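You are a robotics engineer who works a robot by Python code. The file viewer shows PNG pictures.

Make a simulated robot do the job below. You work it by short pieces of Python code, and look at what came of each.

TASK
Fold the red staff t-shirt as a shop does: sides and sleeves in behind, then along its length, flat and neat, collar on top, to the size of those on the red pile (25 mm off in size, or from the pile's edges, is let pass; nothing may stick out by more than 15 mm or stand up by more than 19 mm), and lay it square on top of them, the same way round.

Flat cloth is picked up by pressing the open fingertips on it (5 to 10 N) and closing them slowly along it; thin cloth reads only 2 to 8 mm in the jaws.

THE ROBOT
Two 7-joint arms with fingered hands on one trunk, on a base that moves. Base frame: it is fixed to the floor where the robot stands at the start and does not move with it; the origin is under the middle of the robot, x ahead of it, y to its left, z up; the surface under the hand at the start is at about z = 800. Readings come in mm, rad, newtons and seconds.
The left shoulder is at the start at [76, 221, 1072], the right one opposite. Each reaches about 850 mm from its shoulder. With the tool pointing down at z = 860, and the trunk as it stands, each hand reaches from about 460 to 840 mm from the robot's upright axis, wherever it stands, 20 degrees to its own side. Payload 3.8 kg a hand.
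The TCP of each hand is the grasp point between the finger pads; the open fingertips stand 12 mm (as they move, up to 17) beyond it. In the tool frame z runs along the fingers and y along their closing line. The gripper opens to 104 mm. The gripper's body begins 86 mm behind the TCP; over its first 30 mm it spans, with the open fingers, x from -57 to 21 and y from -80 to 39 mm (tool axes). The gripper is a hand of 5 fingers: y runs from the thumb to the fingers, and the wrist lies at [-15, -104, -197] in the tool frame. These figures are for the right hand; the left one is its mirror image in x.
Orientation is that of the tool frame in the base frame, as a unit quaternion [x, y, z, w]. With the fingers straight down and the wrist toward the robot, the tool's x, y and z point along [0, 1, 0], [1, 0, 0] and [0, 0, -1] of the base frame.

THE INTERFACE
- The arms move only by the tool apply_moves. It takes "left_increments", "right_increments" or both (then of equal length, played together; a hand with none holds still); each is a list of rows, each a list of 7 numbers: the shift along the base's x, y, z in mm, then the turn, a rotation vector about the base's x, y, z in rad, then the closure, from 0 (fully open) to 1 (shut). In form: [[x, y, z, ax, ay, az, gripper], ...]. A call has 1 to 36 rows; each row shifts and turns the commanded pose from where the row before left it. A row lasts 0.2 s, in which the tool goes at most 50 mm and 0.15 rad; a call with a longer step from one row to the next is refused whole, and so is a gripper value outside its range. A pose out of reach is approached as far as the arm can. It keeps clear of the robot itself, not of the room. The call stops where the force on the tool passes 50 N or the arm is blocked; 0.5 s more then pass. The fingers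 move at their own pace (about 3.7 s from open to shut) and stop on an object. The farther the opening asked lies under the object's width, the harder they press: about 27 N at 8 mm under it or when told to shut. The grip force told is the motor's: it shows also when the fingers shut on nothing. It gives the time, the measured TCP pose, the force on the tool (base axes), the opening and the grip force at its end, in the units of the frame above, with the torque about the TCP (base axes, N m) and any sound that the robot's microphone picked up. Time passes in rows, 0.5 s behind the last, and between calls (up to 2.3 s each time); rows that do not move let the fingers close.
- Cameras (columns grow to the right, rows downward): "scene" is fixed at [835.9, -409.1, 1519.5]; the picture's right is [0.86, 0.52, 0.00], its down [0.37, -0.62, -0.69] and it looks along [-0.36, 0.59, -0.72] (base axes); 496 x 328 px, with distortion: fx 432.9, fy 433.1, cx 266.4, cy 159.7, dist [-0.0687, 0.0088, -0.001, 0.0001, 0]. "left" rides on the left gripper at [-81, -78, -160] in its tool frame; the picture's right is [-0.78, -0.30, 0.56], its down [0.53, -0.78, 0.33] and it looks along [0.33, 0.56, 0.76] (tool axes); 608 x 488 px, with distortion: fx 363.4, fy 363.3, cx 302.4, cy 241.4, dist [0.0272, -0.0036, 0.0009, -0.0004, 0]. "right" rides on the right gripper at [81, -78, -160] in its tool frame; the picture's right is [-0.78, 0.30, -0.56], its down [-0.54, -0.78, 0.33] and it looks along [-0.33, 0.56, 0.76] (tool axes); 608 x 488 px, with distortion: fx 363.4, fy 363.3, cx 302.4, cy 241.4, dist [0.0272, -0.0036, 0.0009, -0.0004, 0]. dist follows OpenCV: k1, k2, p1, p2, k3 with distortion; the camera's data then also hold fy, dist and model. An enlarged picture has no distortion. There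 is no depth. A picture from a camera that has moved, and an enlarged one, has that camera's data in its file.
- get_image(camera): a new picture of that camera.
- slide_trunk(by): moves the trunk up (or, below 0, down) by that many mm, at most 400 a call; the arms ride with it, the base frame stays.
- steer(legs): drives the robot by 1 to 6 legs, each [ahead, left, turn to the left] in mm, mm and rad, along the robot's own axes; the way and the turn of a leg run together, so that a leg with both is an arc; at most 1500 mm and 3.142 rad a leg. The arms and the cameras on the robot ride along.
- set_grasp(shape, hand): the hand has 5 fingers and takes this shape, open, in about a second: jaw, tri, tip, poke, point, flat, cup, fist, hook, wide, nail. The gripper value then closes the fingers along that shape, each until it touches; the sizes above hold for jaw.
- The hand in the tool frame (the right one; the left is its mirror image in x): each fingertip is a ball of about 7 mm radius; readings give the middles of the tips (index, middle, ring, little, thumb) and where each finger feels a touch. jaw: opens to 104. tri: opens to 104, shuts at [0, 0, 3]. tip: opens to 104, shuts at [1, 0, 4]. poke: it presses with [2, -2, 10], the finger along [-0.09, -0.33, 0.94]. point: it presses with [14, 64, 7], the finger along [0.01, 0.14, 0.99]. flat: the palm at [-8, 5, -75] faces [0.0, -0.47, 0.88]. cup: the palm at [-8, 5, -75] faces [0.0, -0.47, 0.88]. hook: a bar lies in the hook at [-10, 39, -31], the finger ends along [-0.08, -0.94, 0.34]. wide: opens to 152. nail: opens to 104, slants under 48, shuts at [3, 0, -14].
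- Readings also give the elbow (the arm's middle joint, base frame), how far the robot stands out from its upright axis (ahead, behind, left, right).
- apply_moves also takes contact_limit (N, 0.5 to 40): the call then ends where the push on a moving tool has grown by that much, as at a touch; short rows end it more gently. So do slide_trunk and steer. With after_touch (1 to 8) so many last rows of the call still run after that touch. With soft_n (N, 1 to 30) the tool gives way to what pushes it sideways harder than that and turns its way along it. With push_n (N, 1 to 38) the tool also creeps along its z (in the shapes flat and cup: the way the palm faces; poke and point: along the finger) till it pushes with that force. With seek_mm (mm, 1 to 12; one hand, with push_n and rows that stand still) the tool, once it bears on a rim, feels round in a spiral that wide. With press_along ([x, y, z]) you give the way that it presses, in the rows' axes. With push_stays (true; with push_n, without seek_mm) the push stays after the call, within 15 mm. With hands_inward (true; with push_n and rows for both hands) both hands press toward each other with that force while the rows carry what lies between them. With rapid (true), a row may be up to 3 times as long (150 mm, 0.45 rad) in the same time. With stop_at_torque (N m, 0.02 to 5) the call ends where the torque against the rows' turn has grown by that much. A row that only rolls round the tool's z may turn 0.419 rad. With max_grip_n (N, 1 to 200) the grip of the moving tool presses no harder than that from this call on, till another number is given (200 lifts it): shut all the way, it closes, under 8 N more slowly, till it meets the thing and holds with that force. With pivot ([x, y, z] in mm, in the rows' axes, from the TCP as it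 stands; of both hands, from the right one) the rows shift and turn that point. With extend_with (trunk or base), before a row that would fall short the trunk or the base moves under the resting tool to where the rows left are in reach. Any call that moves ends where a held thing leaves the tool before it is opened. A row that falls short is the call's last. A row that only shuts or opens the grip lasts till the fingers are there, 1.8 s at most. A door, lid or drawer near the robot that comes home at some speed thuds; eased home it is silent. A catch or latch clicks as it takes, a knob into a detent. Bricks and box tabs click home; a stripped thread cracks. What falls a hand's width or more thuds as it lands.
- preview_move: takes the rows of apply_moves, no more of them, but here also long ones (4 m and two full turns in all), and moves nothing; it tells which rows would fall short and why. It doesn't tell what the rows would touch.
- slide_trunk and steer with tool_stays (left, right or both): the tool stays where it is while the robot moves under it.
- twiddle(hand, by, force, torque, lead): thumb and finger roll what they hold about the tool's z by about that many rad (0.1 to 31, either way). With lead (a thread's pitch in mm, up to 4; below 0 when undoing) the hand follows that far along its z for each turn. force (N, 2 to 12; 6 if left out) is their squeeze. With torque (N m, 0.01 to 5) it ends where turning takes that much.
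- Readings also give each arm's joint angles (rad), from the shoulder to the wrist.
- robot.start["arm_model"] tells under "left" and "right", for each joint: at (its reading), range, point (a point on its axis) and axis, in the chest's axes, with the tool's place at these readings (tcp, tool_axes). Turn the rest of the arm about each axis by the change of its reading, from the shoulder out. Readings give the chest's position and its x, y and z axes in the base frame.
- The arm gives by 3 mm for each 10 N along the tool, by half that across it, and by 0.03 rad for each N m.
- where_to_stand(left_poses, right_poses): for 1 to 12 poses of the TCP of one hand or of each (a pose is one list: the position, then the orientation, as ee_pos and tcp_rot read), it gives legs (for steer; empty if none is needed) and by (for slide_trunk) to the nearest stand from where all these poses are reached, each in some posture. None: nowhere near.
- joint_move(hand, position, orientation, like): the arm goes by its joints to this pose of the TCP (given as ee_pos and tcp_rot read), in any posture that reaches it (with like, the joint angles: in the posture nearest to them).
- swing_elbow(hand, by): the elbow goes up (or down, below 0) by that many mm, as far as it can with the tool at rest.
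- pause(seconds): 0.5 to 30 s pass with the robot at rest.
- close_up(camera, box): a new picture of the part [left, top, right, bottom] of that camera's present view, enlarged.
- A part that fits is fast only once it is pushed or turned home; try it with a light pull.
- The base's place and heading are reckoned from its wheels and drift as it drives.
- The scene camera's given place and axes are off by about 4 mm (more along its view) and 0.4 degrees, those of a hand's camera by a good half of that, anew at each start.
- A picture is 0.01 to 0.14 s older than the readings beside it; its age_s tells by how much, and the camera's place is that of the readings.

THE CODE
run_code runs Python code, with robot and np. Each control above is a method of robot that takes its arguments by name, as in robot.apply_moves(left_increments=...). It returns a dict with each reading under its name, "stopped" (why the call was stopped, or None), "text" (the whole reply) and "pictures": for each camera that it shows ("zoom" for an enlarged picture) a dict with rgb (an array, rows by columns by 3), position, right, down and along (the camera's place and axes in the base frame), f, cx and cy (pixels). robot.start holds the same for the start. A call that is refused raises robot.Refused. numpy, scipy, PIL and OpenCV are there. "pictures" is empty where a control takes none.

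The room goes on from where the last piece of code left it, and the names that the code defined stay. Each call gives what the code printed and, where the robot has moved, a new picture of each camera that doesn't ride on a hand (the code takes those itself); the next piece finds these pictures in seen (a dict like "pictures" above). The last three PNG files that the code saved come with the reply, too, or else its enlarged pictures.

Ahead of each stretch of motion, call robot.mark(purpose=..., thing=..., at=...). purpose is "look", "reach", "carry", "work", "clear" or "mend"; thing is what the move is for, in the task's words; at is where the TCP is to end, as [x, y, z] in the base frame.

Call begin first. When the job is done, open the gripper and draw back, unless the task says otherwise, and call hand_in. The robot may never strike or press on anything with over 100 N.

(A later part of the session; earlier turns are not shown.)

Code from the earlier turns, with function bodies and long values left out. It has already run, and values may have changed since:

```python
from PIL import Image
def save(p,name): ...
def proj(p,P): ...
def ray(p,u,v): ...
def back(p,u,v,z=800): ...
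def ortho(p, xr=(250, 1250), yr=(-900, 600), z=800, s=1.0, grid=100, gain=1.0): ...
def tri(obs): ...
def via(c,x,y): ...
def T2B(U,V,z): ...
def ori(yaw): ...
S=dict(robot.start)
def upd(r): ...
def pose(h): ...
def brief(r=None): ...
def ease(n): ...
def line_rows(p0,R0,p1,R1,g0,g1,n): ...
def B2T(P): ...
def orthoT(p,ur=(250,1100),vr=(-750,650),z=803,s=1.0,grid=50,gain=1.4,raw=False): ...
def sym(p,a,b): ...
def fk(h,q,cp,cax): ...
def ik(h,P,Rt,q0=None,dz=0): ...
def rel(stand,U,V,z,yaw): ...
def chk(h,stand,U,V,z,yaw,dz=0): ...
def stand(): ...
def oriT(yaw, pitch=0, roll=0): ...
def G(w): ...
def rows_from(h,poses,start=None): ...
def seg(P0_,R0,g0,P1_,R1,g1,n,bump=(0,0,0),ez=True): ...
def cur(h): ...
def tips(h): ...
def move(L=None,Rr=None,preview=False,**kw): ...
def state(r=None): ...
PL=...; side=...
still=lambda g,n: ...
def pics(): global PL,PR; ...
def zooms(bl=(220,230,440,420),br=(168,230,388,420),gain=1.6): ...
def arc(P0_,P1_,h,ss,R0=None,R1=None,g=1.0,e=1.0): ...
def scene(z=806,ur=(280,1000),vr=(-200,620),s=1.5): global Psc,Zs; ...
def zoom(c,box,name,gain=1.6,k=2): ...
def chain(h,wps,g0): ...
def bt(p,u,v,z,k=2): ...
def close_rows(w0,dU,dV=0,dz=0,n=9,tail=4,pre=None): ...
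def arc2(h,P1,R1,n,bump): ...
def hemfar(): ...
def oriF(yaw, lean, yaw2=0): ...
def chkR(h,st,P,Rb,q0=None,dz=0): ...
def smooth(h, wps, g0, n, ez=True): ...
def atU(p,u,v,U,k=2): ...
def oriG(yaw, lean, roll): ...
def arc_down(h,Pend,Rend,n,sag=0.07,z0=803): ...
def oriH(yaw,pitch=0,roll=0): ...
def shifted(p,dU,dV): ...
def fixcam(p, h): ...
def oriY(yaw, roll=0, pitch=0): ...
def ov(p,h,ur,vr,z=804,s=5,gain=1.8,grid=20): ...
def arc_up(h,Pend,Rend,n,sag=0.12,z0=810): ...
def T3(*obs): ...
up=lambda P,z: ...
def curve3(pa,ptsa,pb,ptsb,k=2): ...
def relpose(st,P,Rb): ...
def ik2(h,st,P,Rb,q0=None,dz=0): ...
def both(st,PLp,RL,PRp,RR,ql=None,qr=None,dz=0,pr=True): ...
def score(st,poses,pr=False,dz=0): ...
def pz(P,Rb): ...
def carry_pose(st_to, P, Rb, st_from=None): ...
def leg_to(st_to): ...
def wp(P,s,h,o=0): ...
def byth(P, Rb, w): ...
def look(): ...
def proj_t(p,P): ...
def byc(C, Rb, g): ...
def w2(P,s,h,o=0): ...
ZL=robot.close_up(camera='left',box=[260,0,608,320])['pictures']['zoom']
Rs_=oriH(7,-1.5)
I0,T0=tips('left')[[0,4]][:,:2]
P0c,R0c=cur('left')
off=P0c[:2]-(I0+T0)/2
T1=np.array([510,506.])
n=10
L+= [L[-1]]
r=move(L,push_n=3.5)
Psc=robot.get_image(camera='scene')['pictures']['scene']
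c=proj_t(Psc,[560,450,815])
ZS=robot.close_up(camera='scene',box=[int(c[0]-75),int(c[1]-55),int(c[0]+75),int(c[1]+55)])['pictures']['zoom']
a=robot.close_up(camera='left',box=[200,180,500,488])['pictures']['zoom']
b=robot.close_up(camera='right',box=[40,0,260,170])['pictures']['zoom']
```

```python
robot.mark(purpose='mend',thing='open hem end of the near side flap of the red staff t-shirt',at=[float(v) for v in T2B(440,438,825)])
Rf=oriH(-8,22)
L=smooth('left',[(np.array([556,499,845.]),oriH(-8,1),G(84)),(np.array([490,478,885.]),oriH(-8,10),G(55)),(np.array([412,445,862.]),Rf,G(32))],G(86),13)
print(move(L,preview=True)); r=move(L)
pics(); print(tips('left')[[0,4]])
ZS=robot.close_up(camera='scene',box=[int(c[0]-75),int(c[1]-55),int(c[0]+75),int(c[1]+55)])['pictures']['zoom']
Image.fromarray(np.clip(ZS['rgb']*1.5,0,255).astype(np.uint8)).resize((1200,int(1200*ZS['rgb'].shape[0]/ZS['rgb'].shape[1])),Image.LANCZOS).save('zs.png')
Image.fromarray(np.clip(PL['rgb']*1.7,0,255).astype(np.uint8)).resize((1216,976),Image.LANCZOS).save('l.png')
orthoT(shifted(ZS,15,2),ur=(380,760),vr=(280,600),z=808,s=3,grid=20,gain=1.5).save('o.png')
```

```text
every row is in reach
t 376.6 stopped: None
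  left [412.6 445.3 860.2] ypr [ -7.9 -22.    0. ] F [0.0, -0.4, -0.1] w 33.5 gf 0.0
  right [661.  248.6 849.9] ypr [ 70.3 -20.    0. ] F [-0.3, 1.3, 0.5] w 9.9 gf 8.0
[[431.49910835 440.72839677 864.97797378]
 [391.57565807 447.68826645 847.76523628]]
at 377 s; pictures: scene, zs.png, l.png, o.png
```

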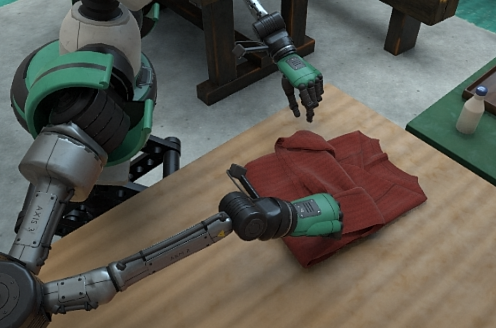

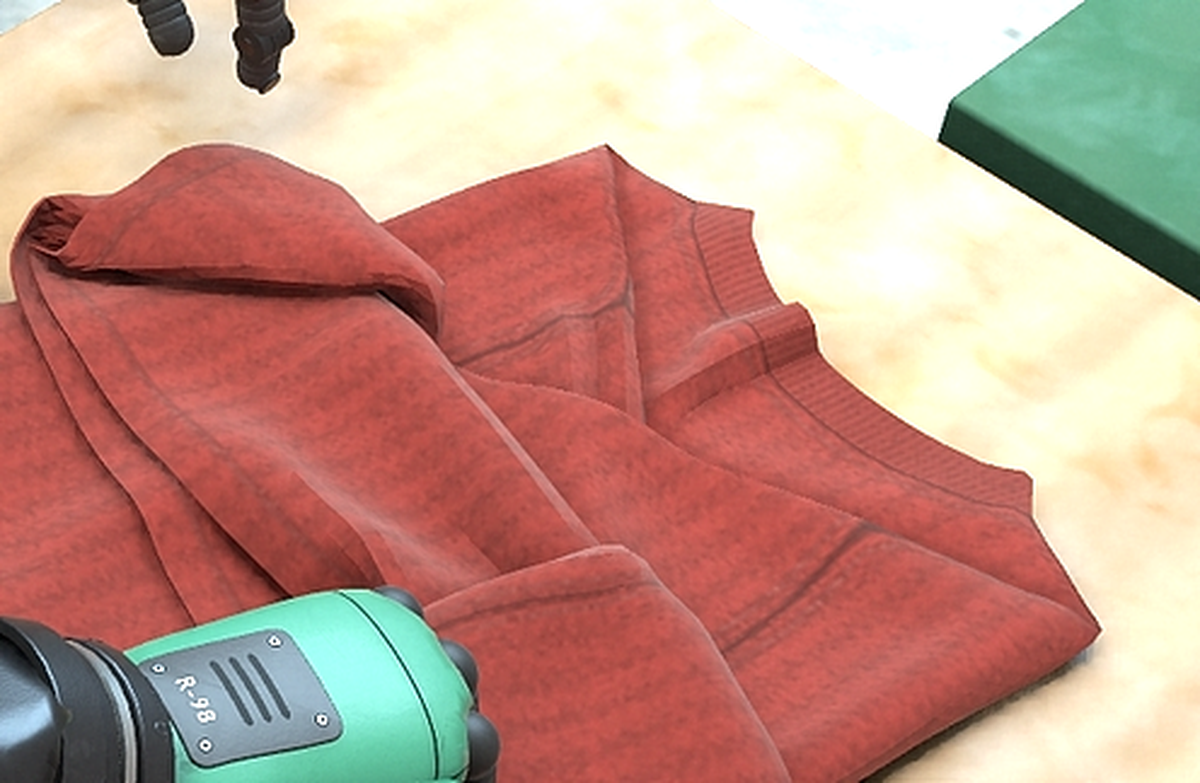

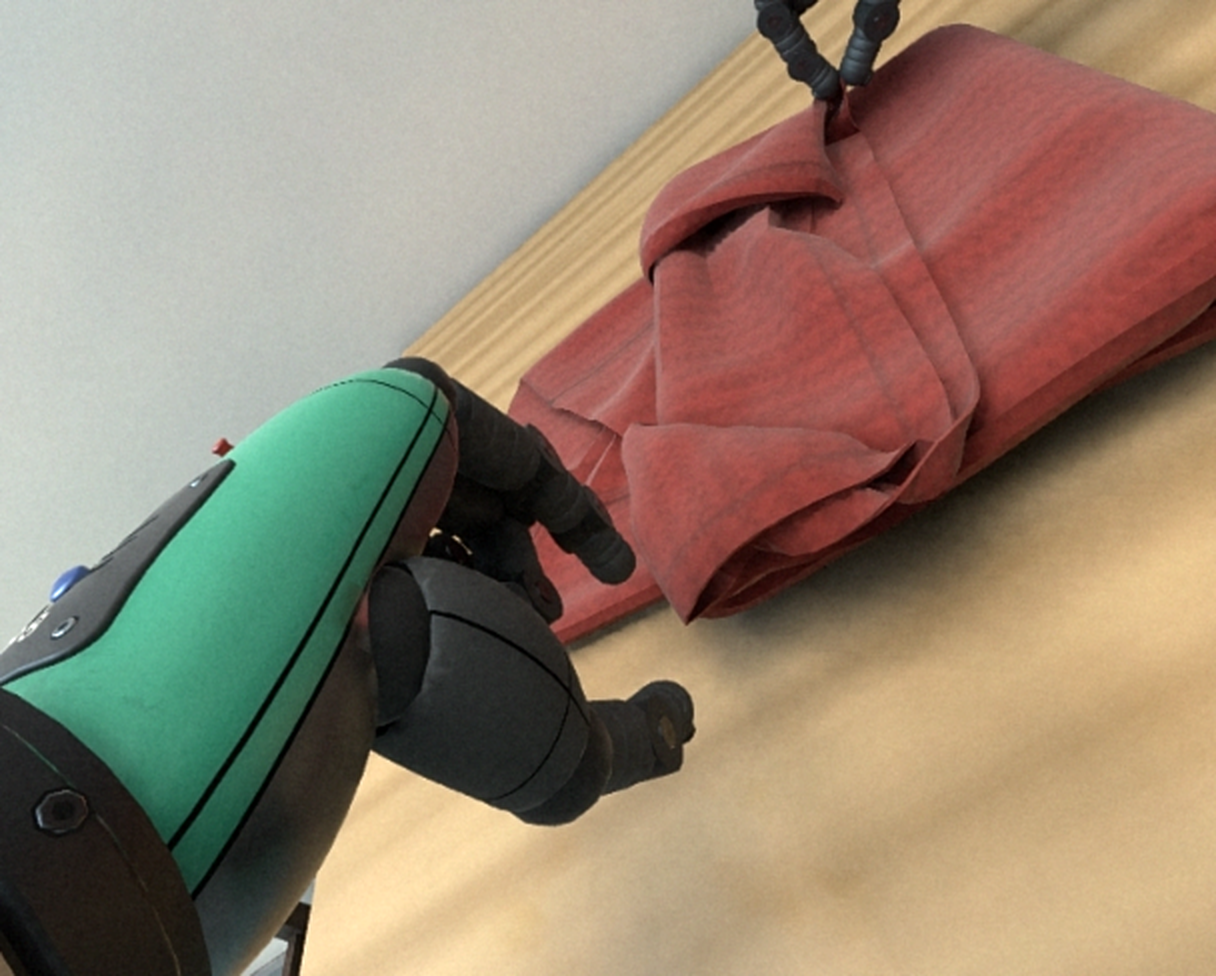

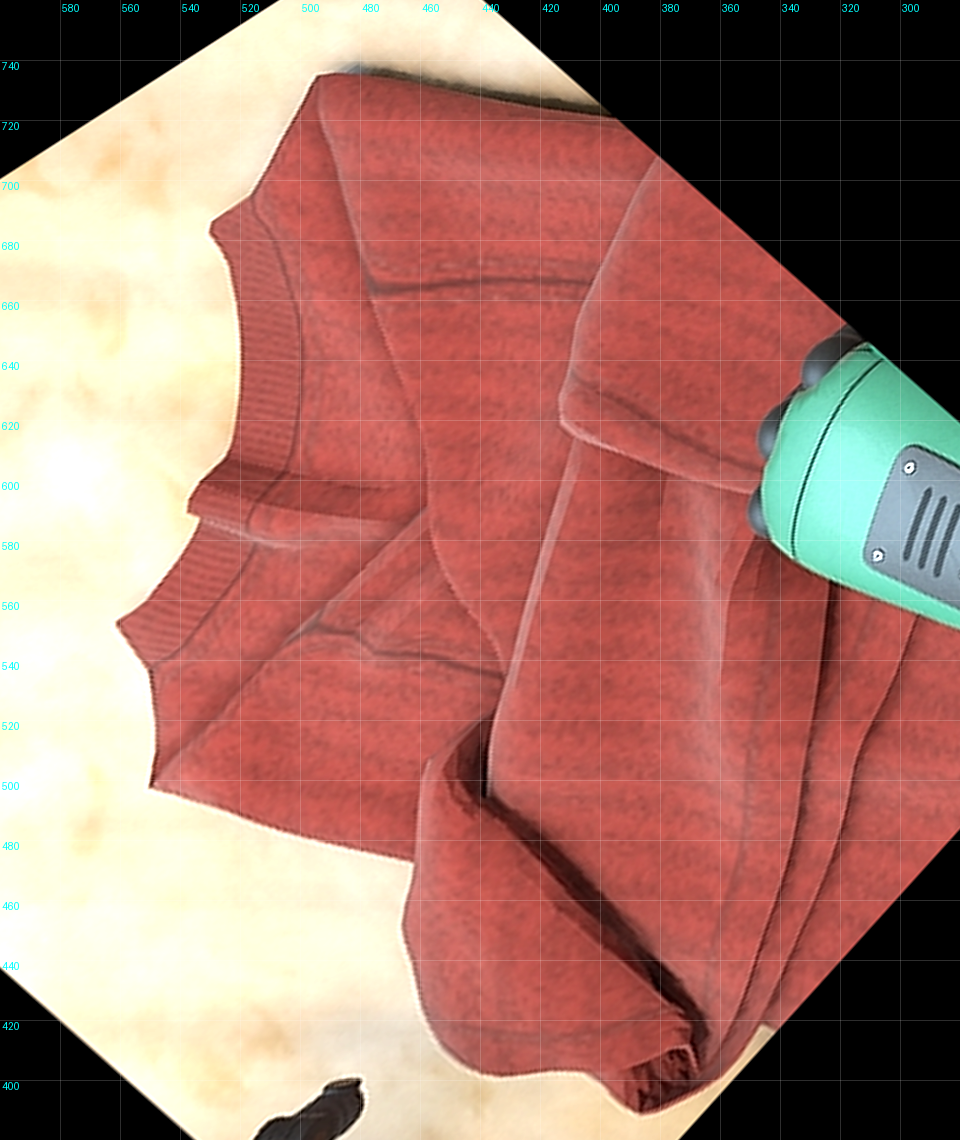

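```python
kx,ky=1218/608,1120/486
print('corner',T3((ZL,520/kx,988/ky),(PL,688/2,623/2)))
print('Zbend flap top',T3((ZL,522/kx,552/ky),(PL,628/2,428/2)))
print('loop top',T3((ZL,948/kx,881/ky),(PL,900/2,450/2)))
print('far flap corner',T3((ZL,1068/kx,66/ky),(PL,840/2,204/2)))
print('far shoulder',T3((ZL,370/kx,178/ky),(PL,521/2,379/2)))
print('index chk',proj_t(PL,tips('left')[0])*2,proj_t(PL,tips('left')[4])*2, proj_t(PL,tips('right')[0])*2,proj_t(PL,tips('right')[4])*2)
```

```text
corner (array([436.8, 440.8, 820.3]), array([0.6, 0.6]))
Zbend flap top (array([530.9, 426.8, 836.9]), array([1.4, 1.4]))
loop top (array([437.3, 355.7, 824.8]), array([3.5, 3.5]))
far flap corner (array([615. , 291.2, 812.7]), array([1.4, 1.4]))
far shoulder (array([764.9, 497.2, 796.7]), array([3.2, 3.2]))
index chk [604. 554.] [654. 706.] [824.  76.] [858.  62.]
at 377 s; pictures: none, as the robot has not moved
```

```python
print('corner',T3((fixcam(ZL,'left'),520/kx,988/ky),(fixcam(PL,'left'),688/2,623/2)))
Rf=oriH(-8,36)
L=smooth('left',[byth((412,440,812),oriH(-8,32),32),byth((430,436,808.5),Rf,32),byth((448,433,809),Rf,30)],G(32),9)
print(move(L,preview=True)); r=move(L)
pics(); print(tips('left')[[0,4]])
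a=robot.close_up(camera='left',box=[220,200,460,400])['pictures']['zoom']
Image.fromarray(np.clip(a['rgb']*1.9,0,255).astype(np.uint8)).resize((1216,972),Image.LANCZOS).save('z.png')
```

```text
corner (array([439.6, 442.6, 825.8]), array([0.3, 0.3]))
every row is in reach
t 378.8 stopped: None
  left [464.2 430.2 823.7] ypr [ -8.2 -35.8  -0.2] F [-0.7, -0.3, 0.2] w 30.4 gf 0.0
  right [661.1 248.7 849.7] ypr [ 70.3 -20.    0. ] F [-0.4, 1.2, 0.3] w 9.9 gf 8.4
[[484.13165141 427.71993917 833.11120224]
 [447.35713634 432.40195172 807.40665401]]
at 379 s; pictures: scene, h.png, z.png
```

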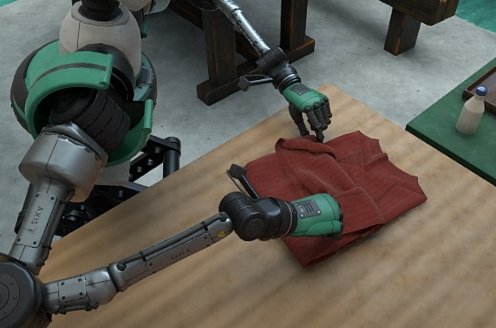

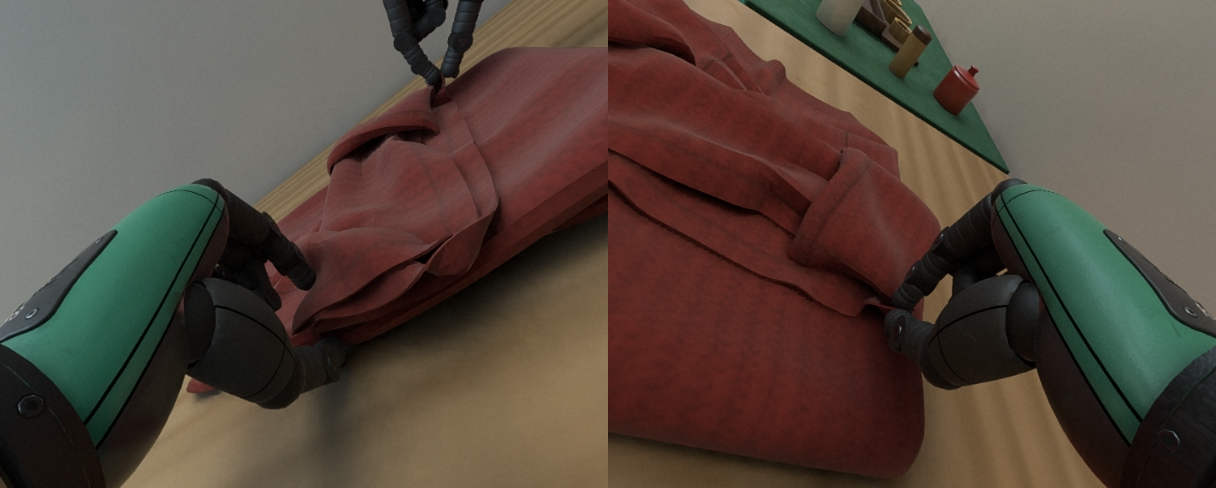

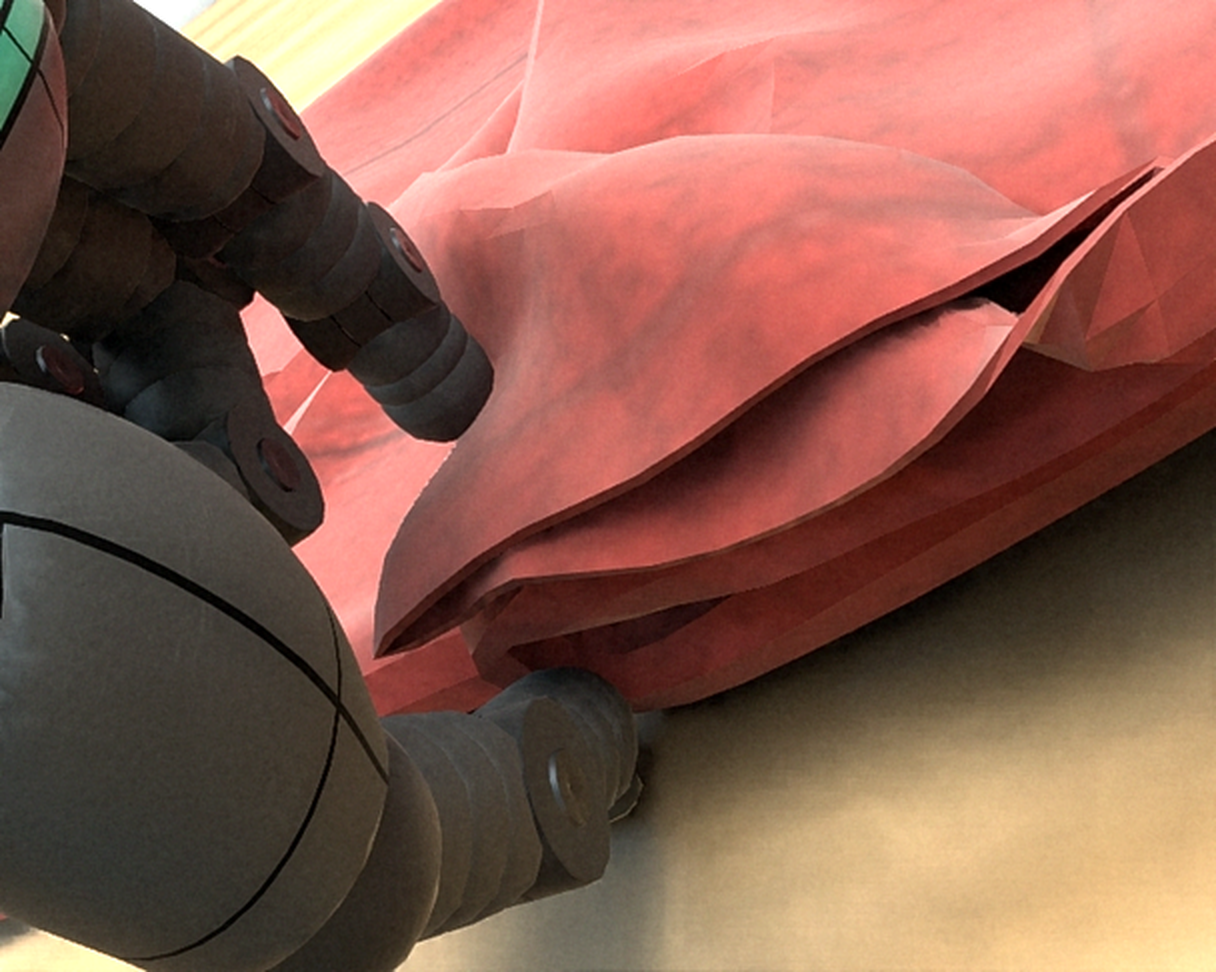

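```python
L=[]
for i in range(1,7):
    f=i/6; L.append(byth(np.array([447.4,432.6,809])*(1-f)+np.array([445,434,822])*f,Rf,30*(1-f)+0*f))
L+= [(L[-1][0],Rf,1.0)]*3
r=move(L,max_grip_n=8)
pics(); print(tips('left')[[0,4]])
a=robot.close_up(camera='left',box=[220,200,460,400])['pictures']['zoom']
Image.fromarray(np.clip(a['rgb']*1.9,0,255).astype(np.uint8)).resize((1216,972),Image.LANCZOS).save('z.png')
```

```text
t 381.1 stopped: None
  left [450.1 434.2 828.3] ypr [ -8.  -36.1   0.4] F [0.3, -0.8, 0.4] w 13.7 gf 7.9
  right [661.  248.5 849.7] ypr [ 70.3 -20.    0. ] F [-0.4, 1.1, 0.3] w 9.9 gf 7.8
[[458.46905332 432.08309345 831.59536647]
 [443.55761813 433.96172063 822.50361964]]
at 381 s; pictures: scene, h.png, z.png
```

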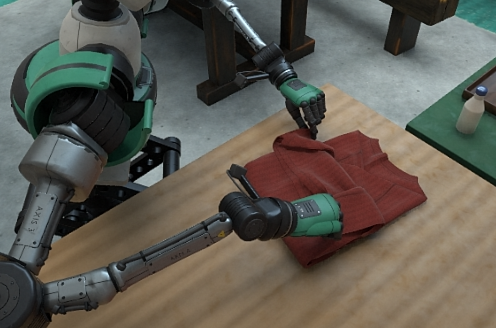

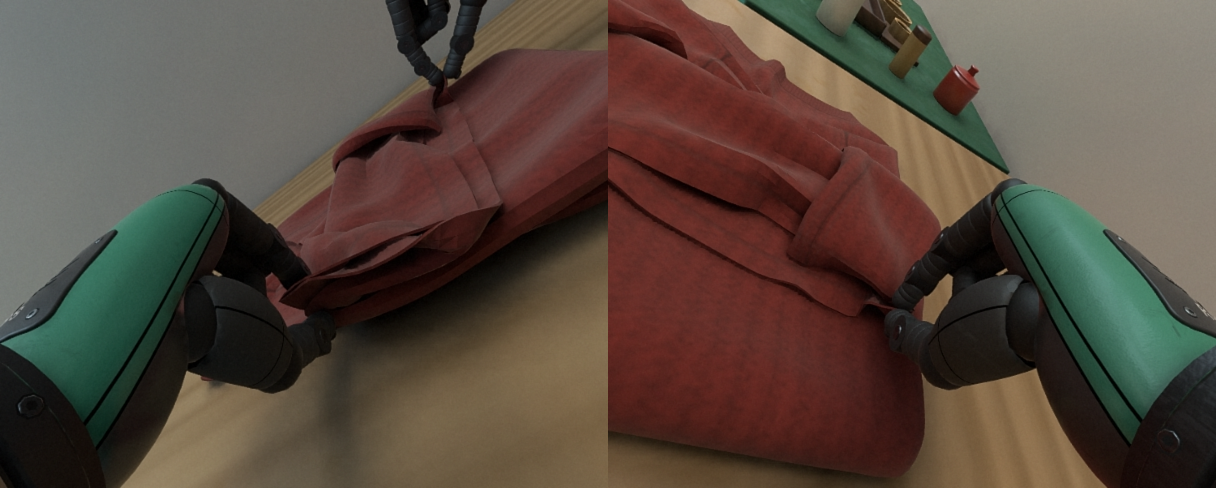

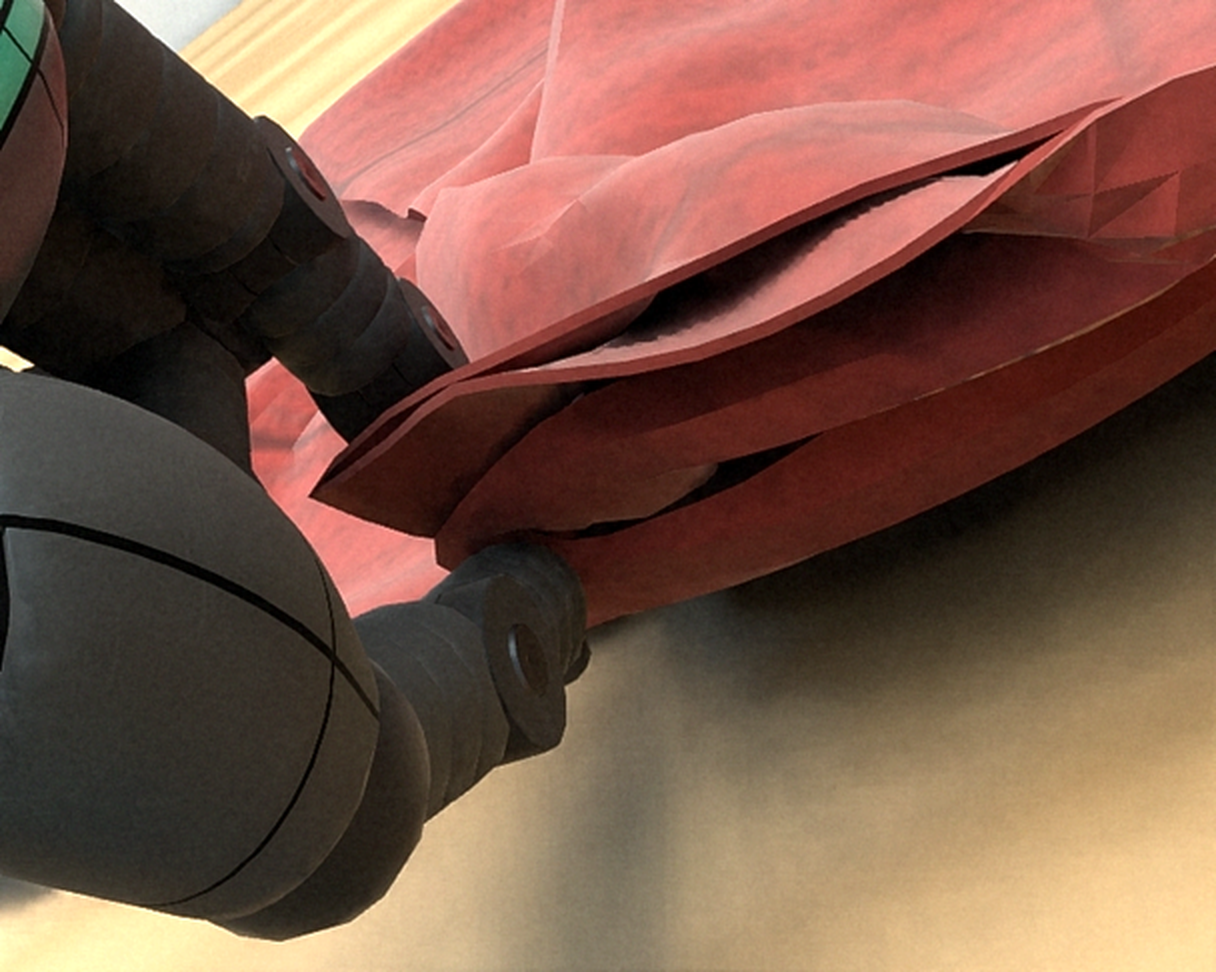

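```python
af=fixcam(a,'left'); Pc,Rc=pose('left'); ny=Rc.apply([0,1,0])
def inplane(p,u,v,y=0):
    o,dd=ray(p,u,v); t=((Pc+ny*y-o)@ny)/(dd@ny); X=o+t*dd; return np.round(Rc.inv().apply(X-Pc),1),np.round(B2T(X),1)
for nm,(u,v),y in [('flap tip',(313,496),1),('Z corner',(437,562),-3),('Z corner2',(436,540),-1),('seam meets Z',(435,537),2),('hem',(440,385),3),('hem2',(560,360),3)]:
    print(nm,inplane(af,u/2,v/2,y))
print(proj_t(af,tips('left')[4])*2,proj_t(af,tips('left')[0])*2, S['left_fingertips'])
```

```text
flap tip (array([ -0.2,   1. , -29.4]), array([433.7, 436.1, 852.6]))
Z corner (array([ -1.4,  -3. , -12.1]), array([440.4, 434. , 836.3]))
Z corner2 (array([ -2.3,  -1. , -12.4]), array([441.7, 433. , 837.7]))
seam meets Z (array([ 0.5,  2. , -7.4]), array([447.4, 434.9, 835.4]))
hem (array([-17.4,   3. , -30.3]), array([432.4, 418.9, 854.5]))
hem2 (array([-26.2,   3. , -22.4]), array([435.8, 409.5, 848.1]))
[520. 634.] [476. 494.] [[-0.9, 8.9, 2.4], [8.2, -1.6, -58.4], [25.0, -3.8, -66.1], [36.7, -5.0, -70.7], [-1.1, -8.6, 0.9]]
at 381 s; pictures: none, as the robot has not moved
```

```python
Tt=np.array([445,434,822.]); L=[]
for i in range(1,6):
    f=i/5; L.append(byth(Tt+np.array([-4,2,4])*f,Rf,12+12*min(1,f*1.7)))
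r=move(L)
pics(); print(tips('left')[[0,4]])
a=robot.close_up(camera='left',box=[220,200,460,400])['pictures']['zoom']
Image.fromarray(np.clip(a['rgb']*1.9,0,255).astype(np.uint8)).resize((1216,972),Image.LANCZOS).save('z.png')
```

```text
t 382.7 stopped: None
  left [455.1 433.5 839.8] ypr [ -8.  -35.9  -0.1] F [-0.2, -0.7, 0.1] w 26.3 gf 0.1
  right [661.  248.5 849.7] ypr [ 70.3 -20.    0. ] F [-0.5, 1.3, 0.1] w 9.9 gf 8.4
[[471.96531588 431.04690912 847.09726582]
 [440.3419225  435.59236262 826.42579167]]
at 383 s; pictures: scene, h.png, z.png
```

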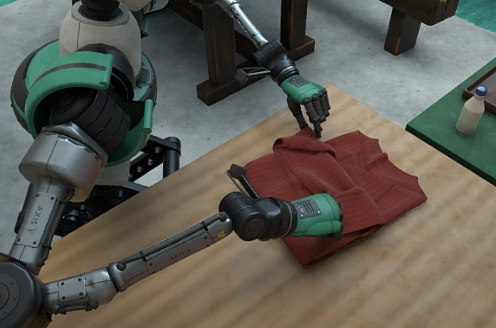

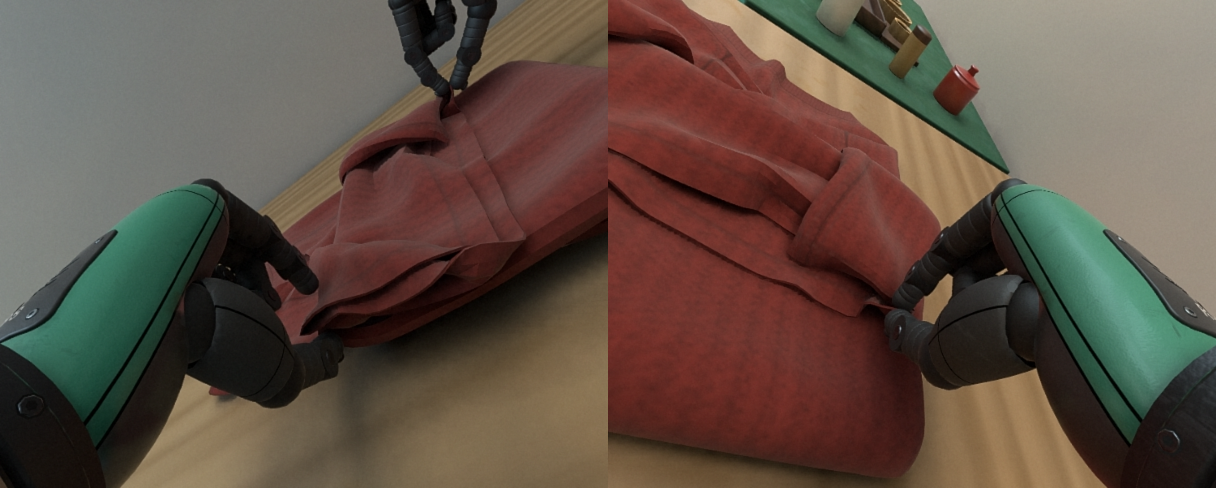

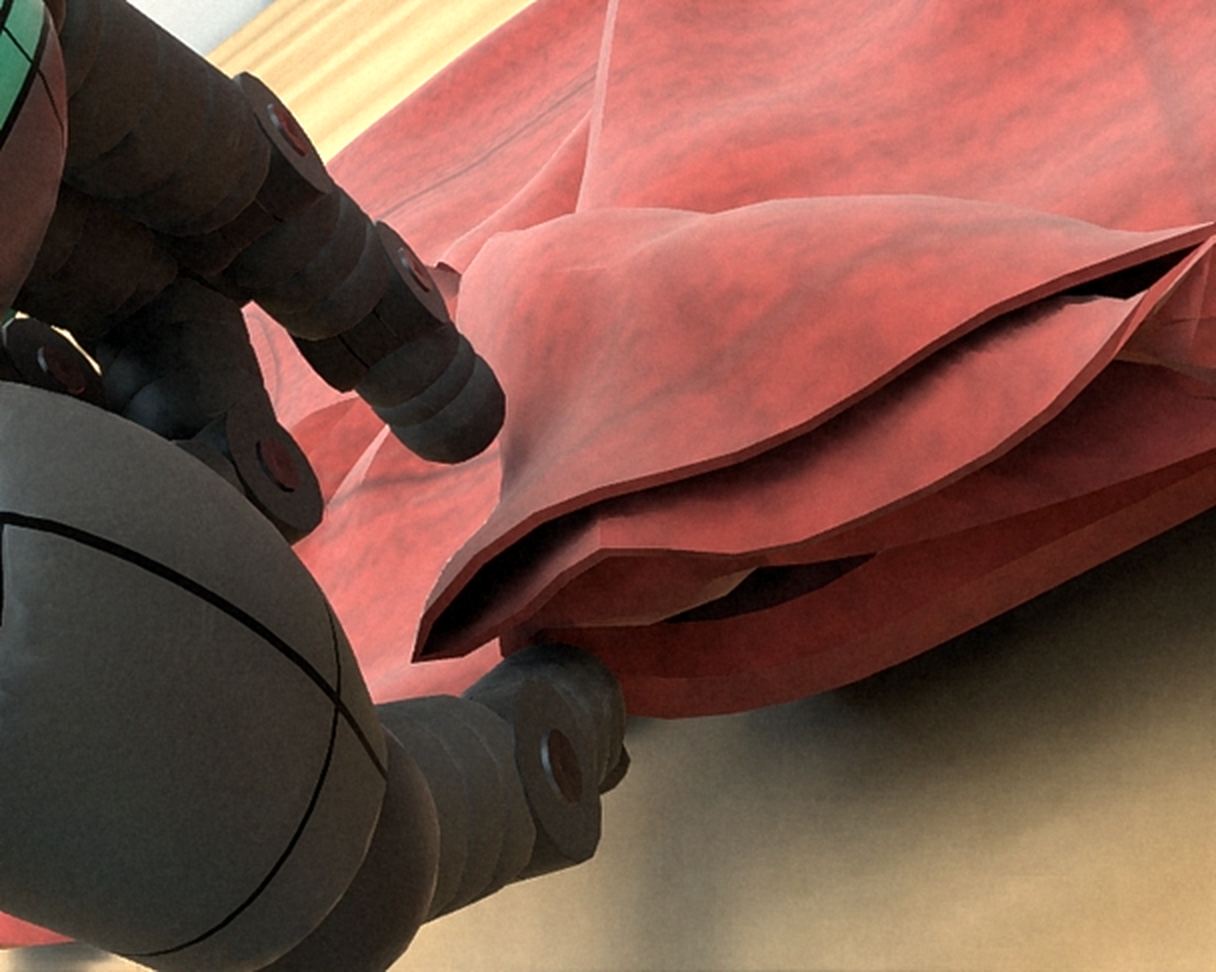

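```python
af=fixcam(a,'left')
def atV(p,u,v,V):
    o,dd=ray(p,u,v); o=B2T(o); dd=B2T(dd); t=(V-o[1])/dd[1]; return np.round(o+t*dd,1)
for V in(430,435,440):
    print(V,'tip',atV(af,415/2,660/2,V),'Z',atV(af,500/2,637/2,V),'seam',atV(af,500/2,500/2,V))
print(proj_t(af,tips('left')[4])*2,proj_t(af,tips('left')[0])*2)
ZS=robot.close_up(camera='scene',box=[270,105,345,165])['pictures']['zoom']
Image.fromarray(np.clip(ZS['rgb']*1.5,0,255).astype(np.uint8)).resize((1200,int(1200*ZS['rgb'].shape[0]/ZS['rgb'].shape[1])),Image.LANCZOS).save('zs.png')
```

```text
430 tip [415.6 430.  855.7] Z [433.8 430.  842.9] seam [463.  430.  840.8]
435 tip [427.1 435.  849.6] Z [447.1 435.  835.6] seam [478.9 435.  833.3]
440 tip [438.7 440.  843.5] Z [460.3 440.  828.3] seam [494.8 440.  825.8]
[554. 738.] [456. 428.]
at 383 s; pictures: zs.png
```

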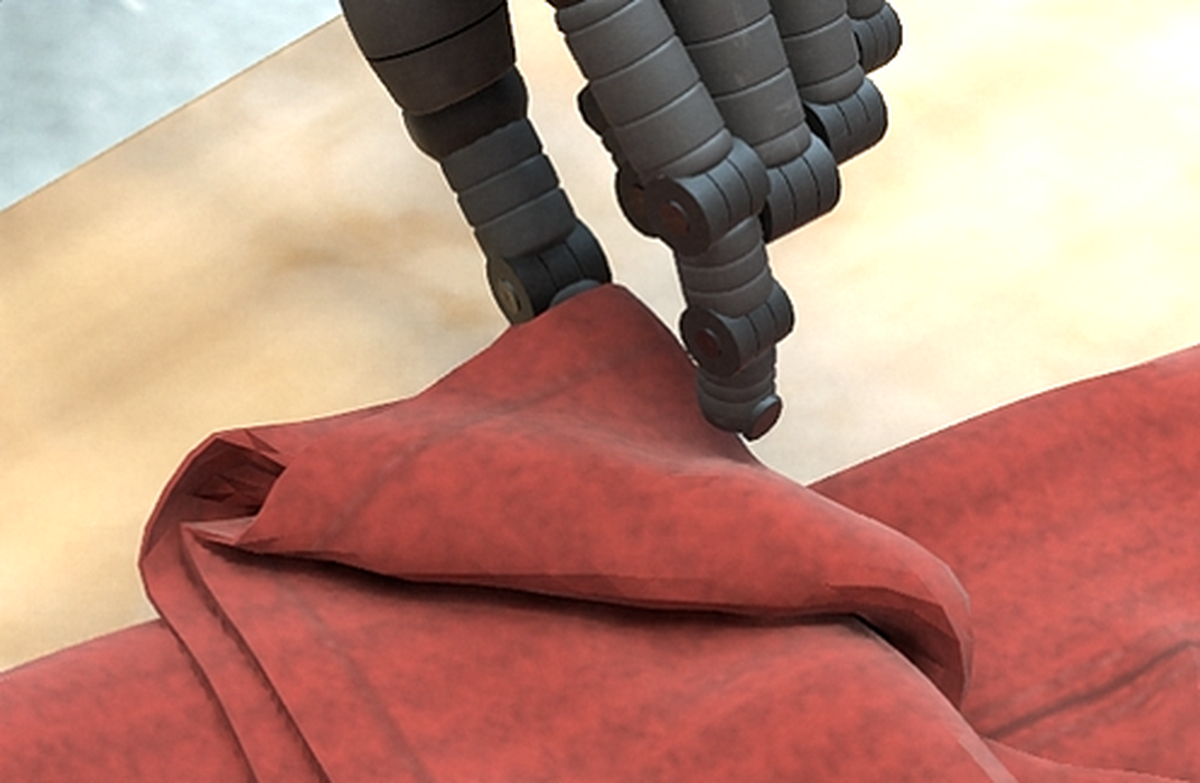

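```python
L=[byth((437.5,435,829),Rf,24),byth((435.5,434,833),Rf,24),byth((436,433.5,837),Rf,24)]
r=move(L)
pics(); print(tips('left')[[0,4]])
a=robot.close_up(camera='left',box=[220,200,460,400])['pictures']['zoom']
Image.fromarray(np.clip(a['rgb']*1.9,0,255).astype(np.uint8)).resize((1216,972),Image.LANCZOS).save('z.png')
ZS=robot.close_up(camera='scene',box=[270,105,345,165])['pictures']['zoom']
Image.fromarray(np.clip(ZS['rgb']*1.5,0,255).astype(np.uint8)).resize((1200,int(1200*ZS['rgb'].shape[0]/ZS['rgb'].shape[1])),Image.LANCZOS).save('zs.png')
```

```text
t 383.9 stopped: None
  left [450.4 431.4 850.8] ypr [ -8.  -35.9  -0.1] F [-0.2, -0.5, -0.2] w 26.3 gf 0.0
  right [661.  248.5 849.7] ypr [ 70.3 -20.    0. ] F [-0.3, 1.1, 0.2] w 9.9 gf 7.8
[[467.27811468 428.94925688 858.09726582]
 [435.6547213  433.49471039 837.42579167]]
at 384 s; pictures: scene, h.png, z.png, zs.png
```

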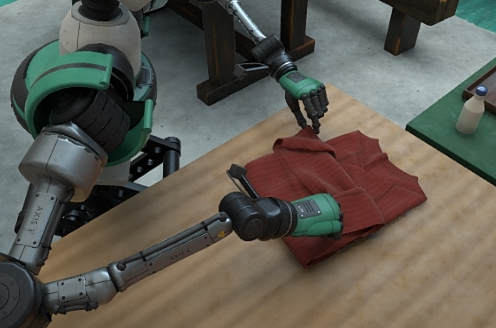

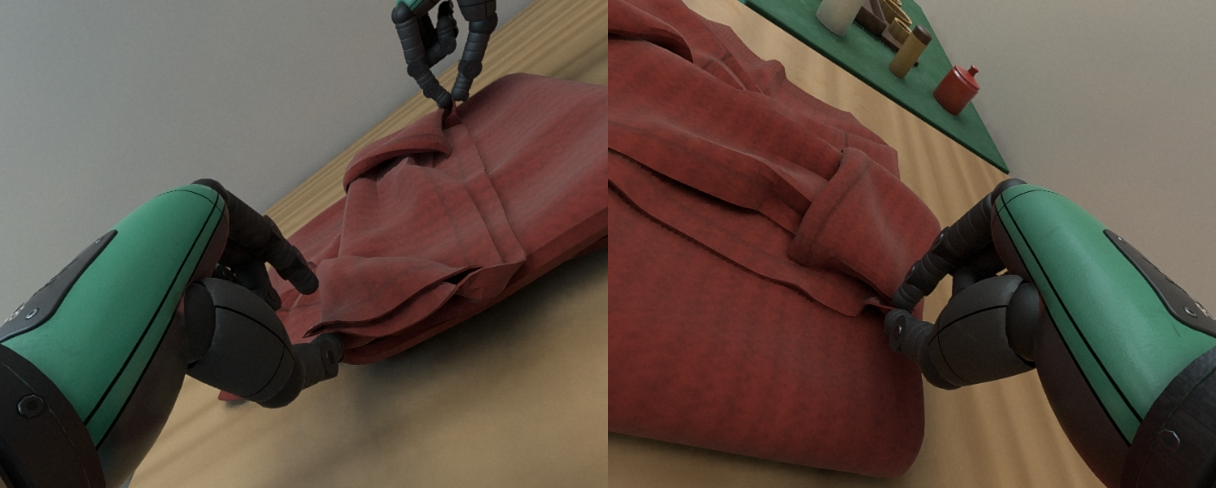

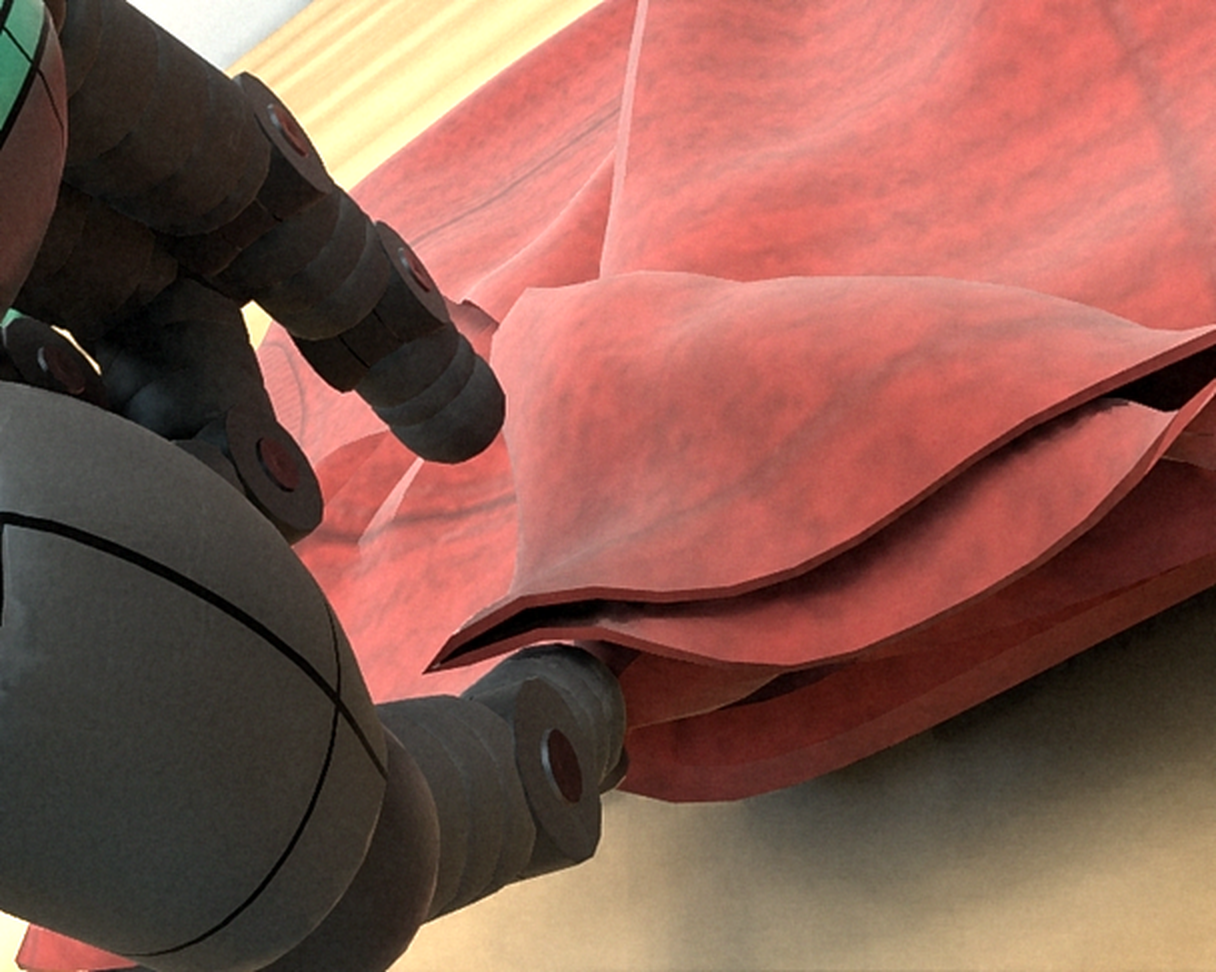

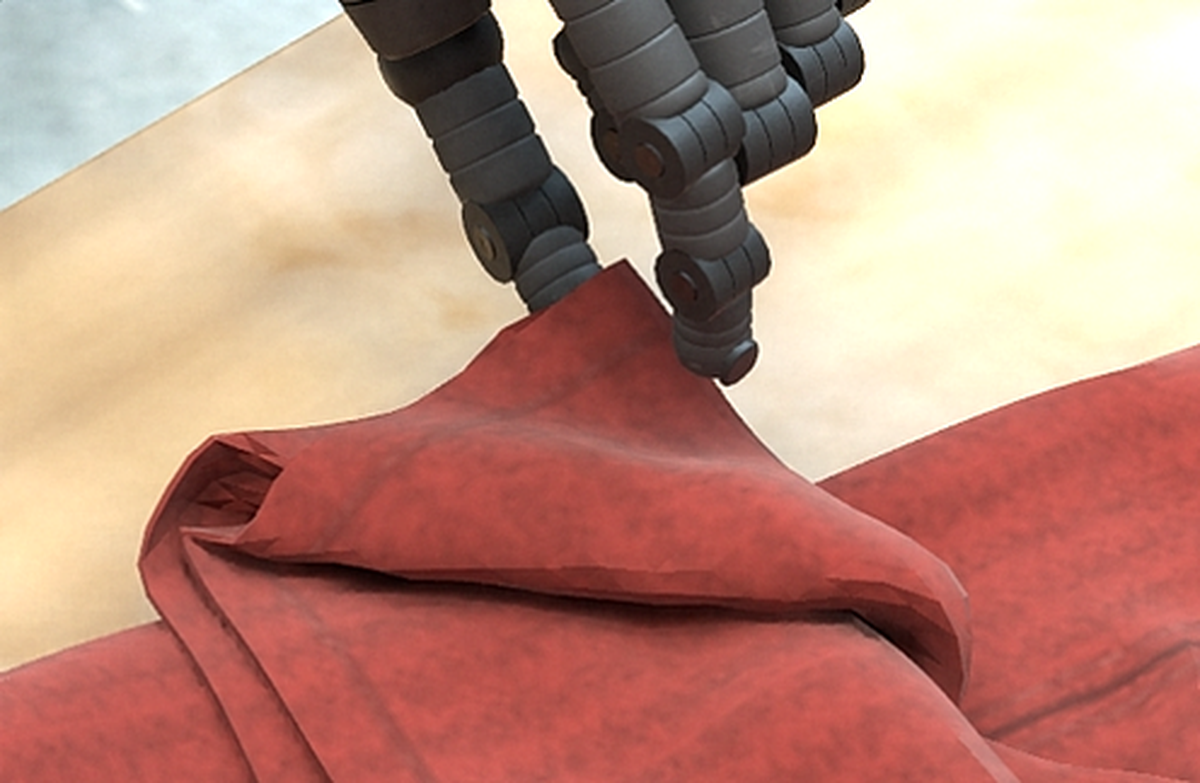

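```python
L=[]
for i in range(1,6):
    f=i/5; L.append(byth(np.array([436,433.5,837])*(1-f)+np.array([439,432,847])*min(1,f),Rf,24*(1-f)))
L+= [(L[-1][0],Rf,1.0)]*3
r=move(L,max_grip_n=8)
pics(); print(tips('left')[[0,4]])
a=robot.close_up(camera='left',box=[220,200,460,400])['pictures']['zoom']
Image.fromarray(np.clip(a['rgb']*1.9,0,255).astype(np.uint8)).resize((1216,972),Image.LANCZOS).save('z.png')
```

```text
t 386.0 stopped: None
  left [443.2 431.5 853. ] ypr [ -8.  -35.9  -0.1] F [-0.2, -0.5, 0.0] w 0.0 gf 6.9
  right [661.1 248.6 849.7] ypr [ 70.3 -20.    0. ] F [-0.3, 1.0, 0.3] w 9.9 gf 8.2
[[450.61085349 429.54202136 851.93534418]
 [438.94881239 432.69770495 845.47171837]]
at 387 s; pictures: scene, h.png, z.png
```

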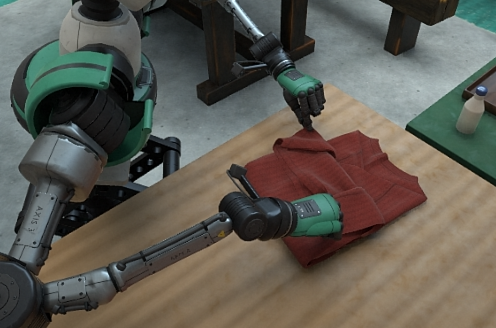

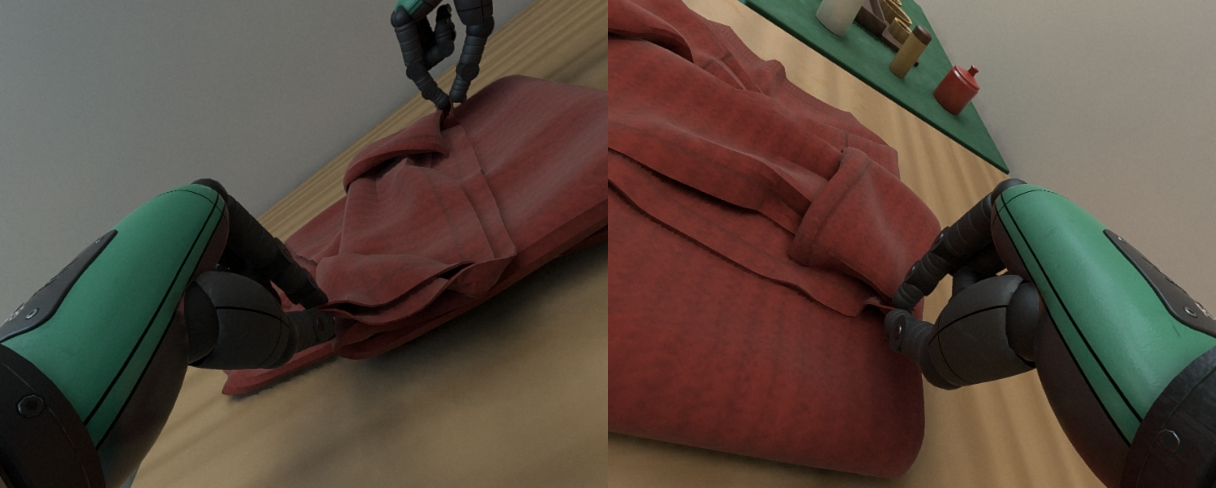

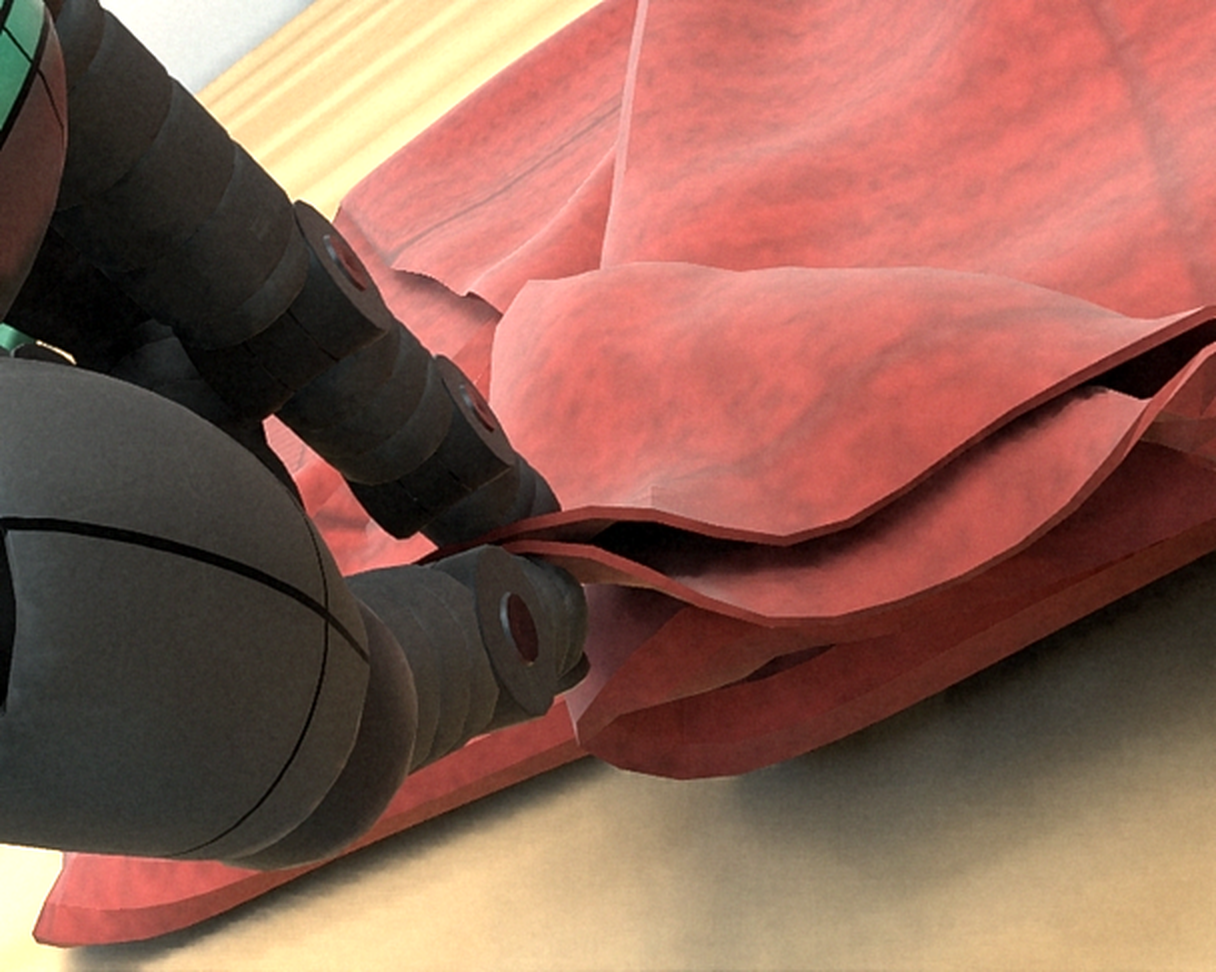

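```python
robot.mark(purpose='mend',thing='near side flap of the red staff t-shirt',at=[float(v) for v in T2B(535,338,852)])
L=smooth('left',[byc((457,418,877),oriH(-10,26),1.0),byc((482,388,892),oriH(-14,12),1.0),byc((512,356,880),oriH(-14,-2),1.0),byc((533,339,853),oriH(-14,-10),1.0)],1.0,14)
print(move(L,preview=True)); r=move(L)
pics(); print(tips('left')[[0,4]])
ZS=robot.close_up(camera='scene',box=[int(c[0]-85),int(c[1]-45),int(c[0]+65),int(c[1]+65)])['pictures']['zoom']
Image.fromarray(np.clip(ZS['rgb']*1.5,0,255).astype(np.uint8)).resize((1200,int(1200*ZS['rgb'].shape[0]/ZS['rgb'].shape[1])),Image.LANCZOS).save('zs.png')
Image.open('h.png').point(lambda v:min(255,int(v*1.6))).save('h.png')
orthoT(shifted(ZS,15,2),ur=(380,760),vr=(240,600),z=825,s=3,grid=20,gain=1.5).save('o.png')
```

```text
every row is in reach
t 389.9 stopped: None
  left [533.6 339.3 855.7] ypr [-14.1  10.1   0.3] F [0.0, 0.0, 0.6] w 0.0 gf 7.5
  right [661.2 248.5 849.7] ypr [ 70.3 -20.    0. ] F [-0.2, 1.2, 0.0] w 9.9 gf 8.4
[[536.01249469 336.92725365 851.20325526]
 [525.63952046 342.01558354 853.33170644]]
at 390 s; pictures: scene, zs.png, h.png, o.png
```

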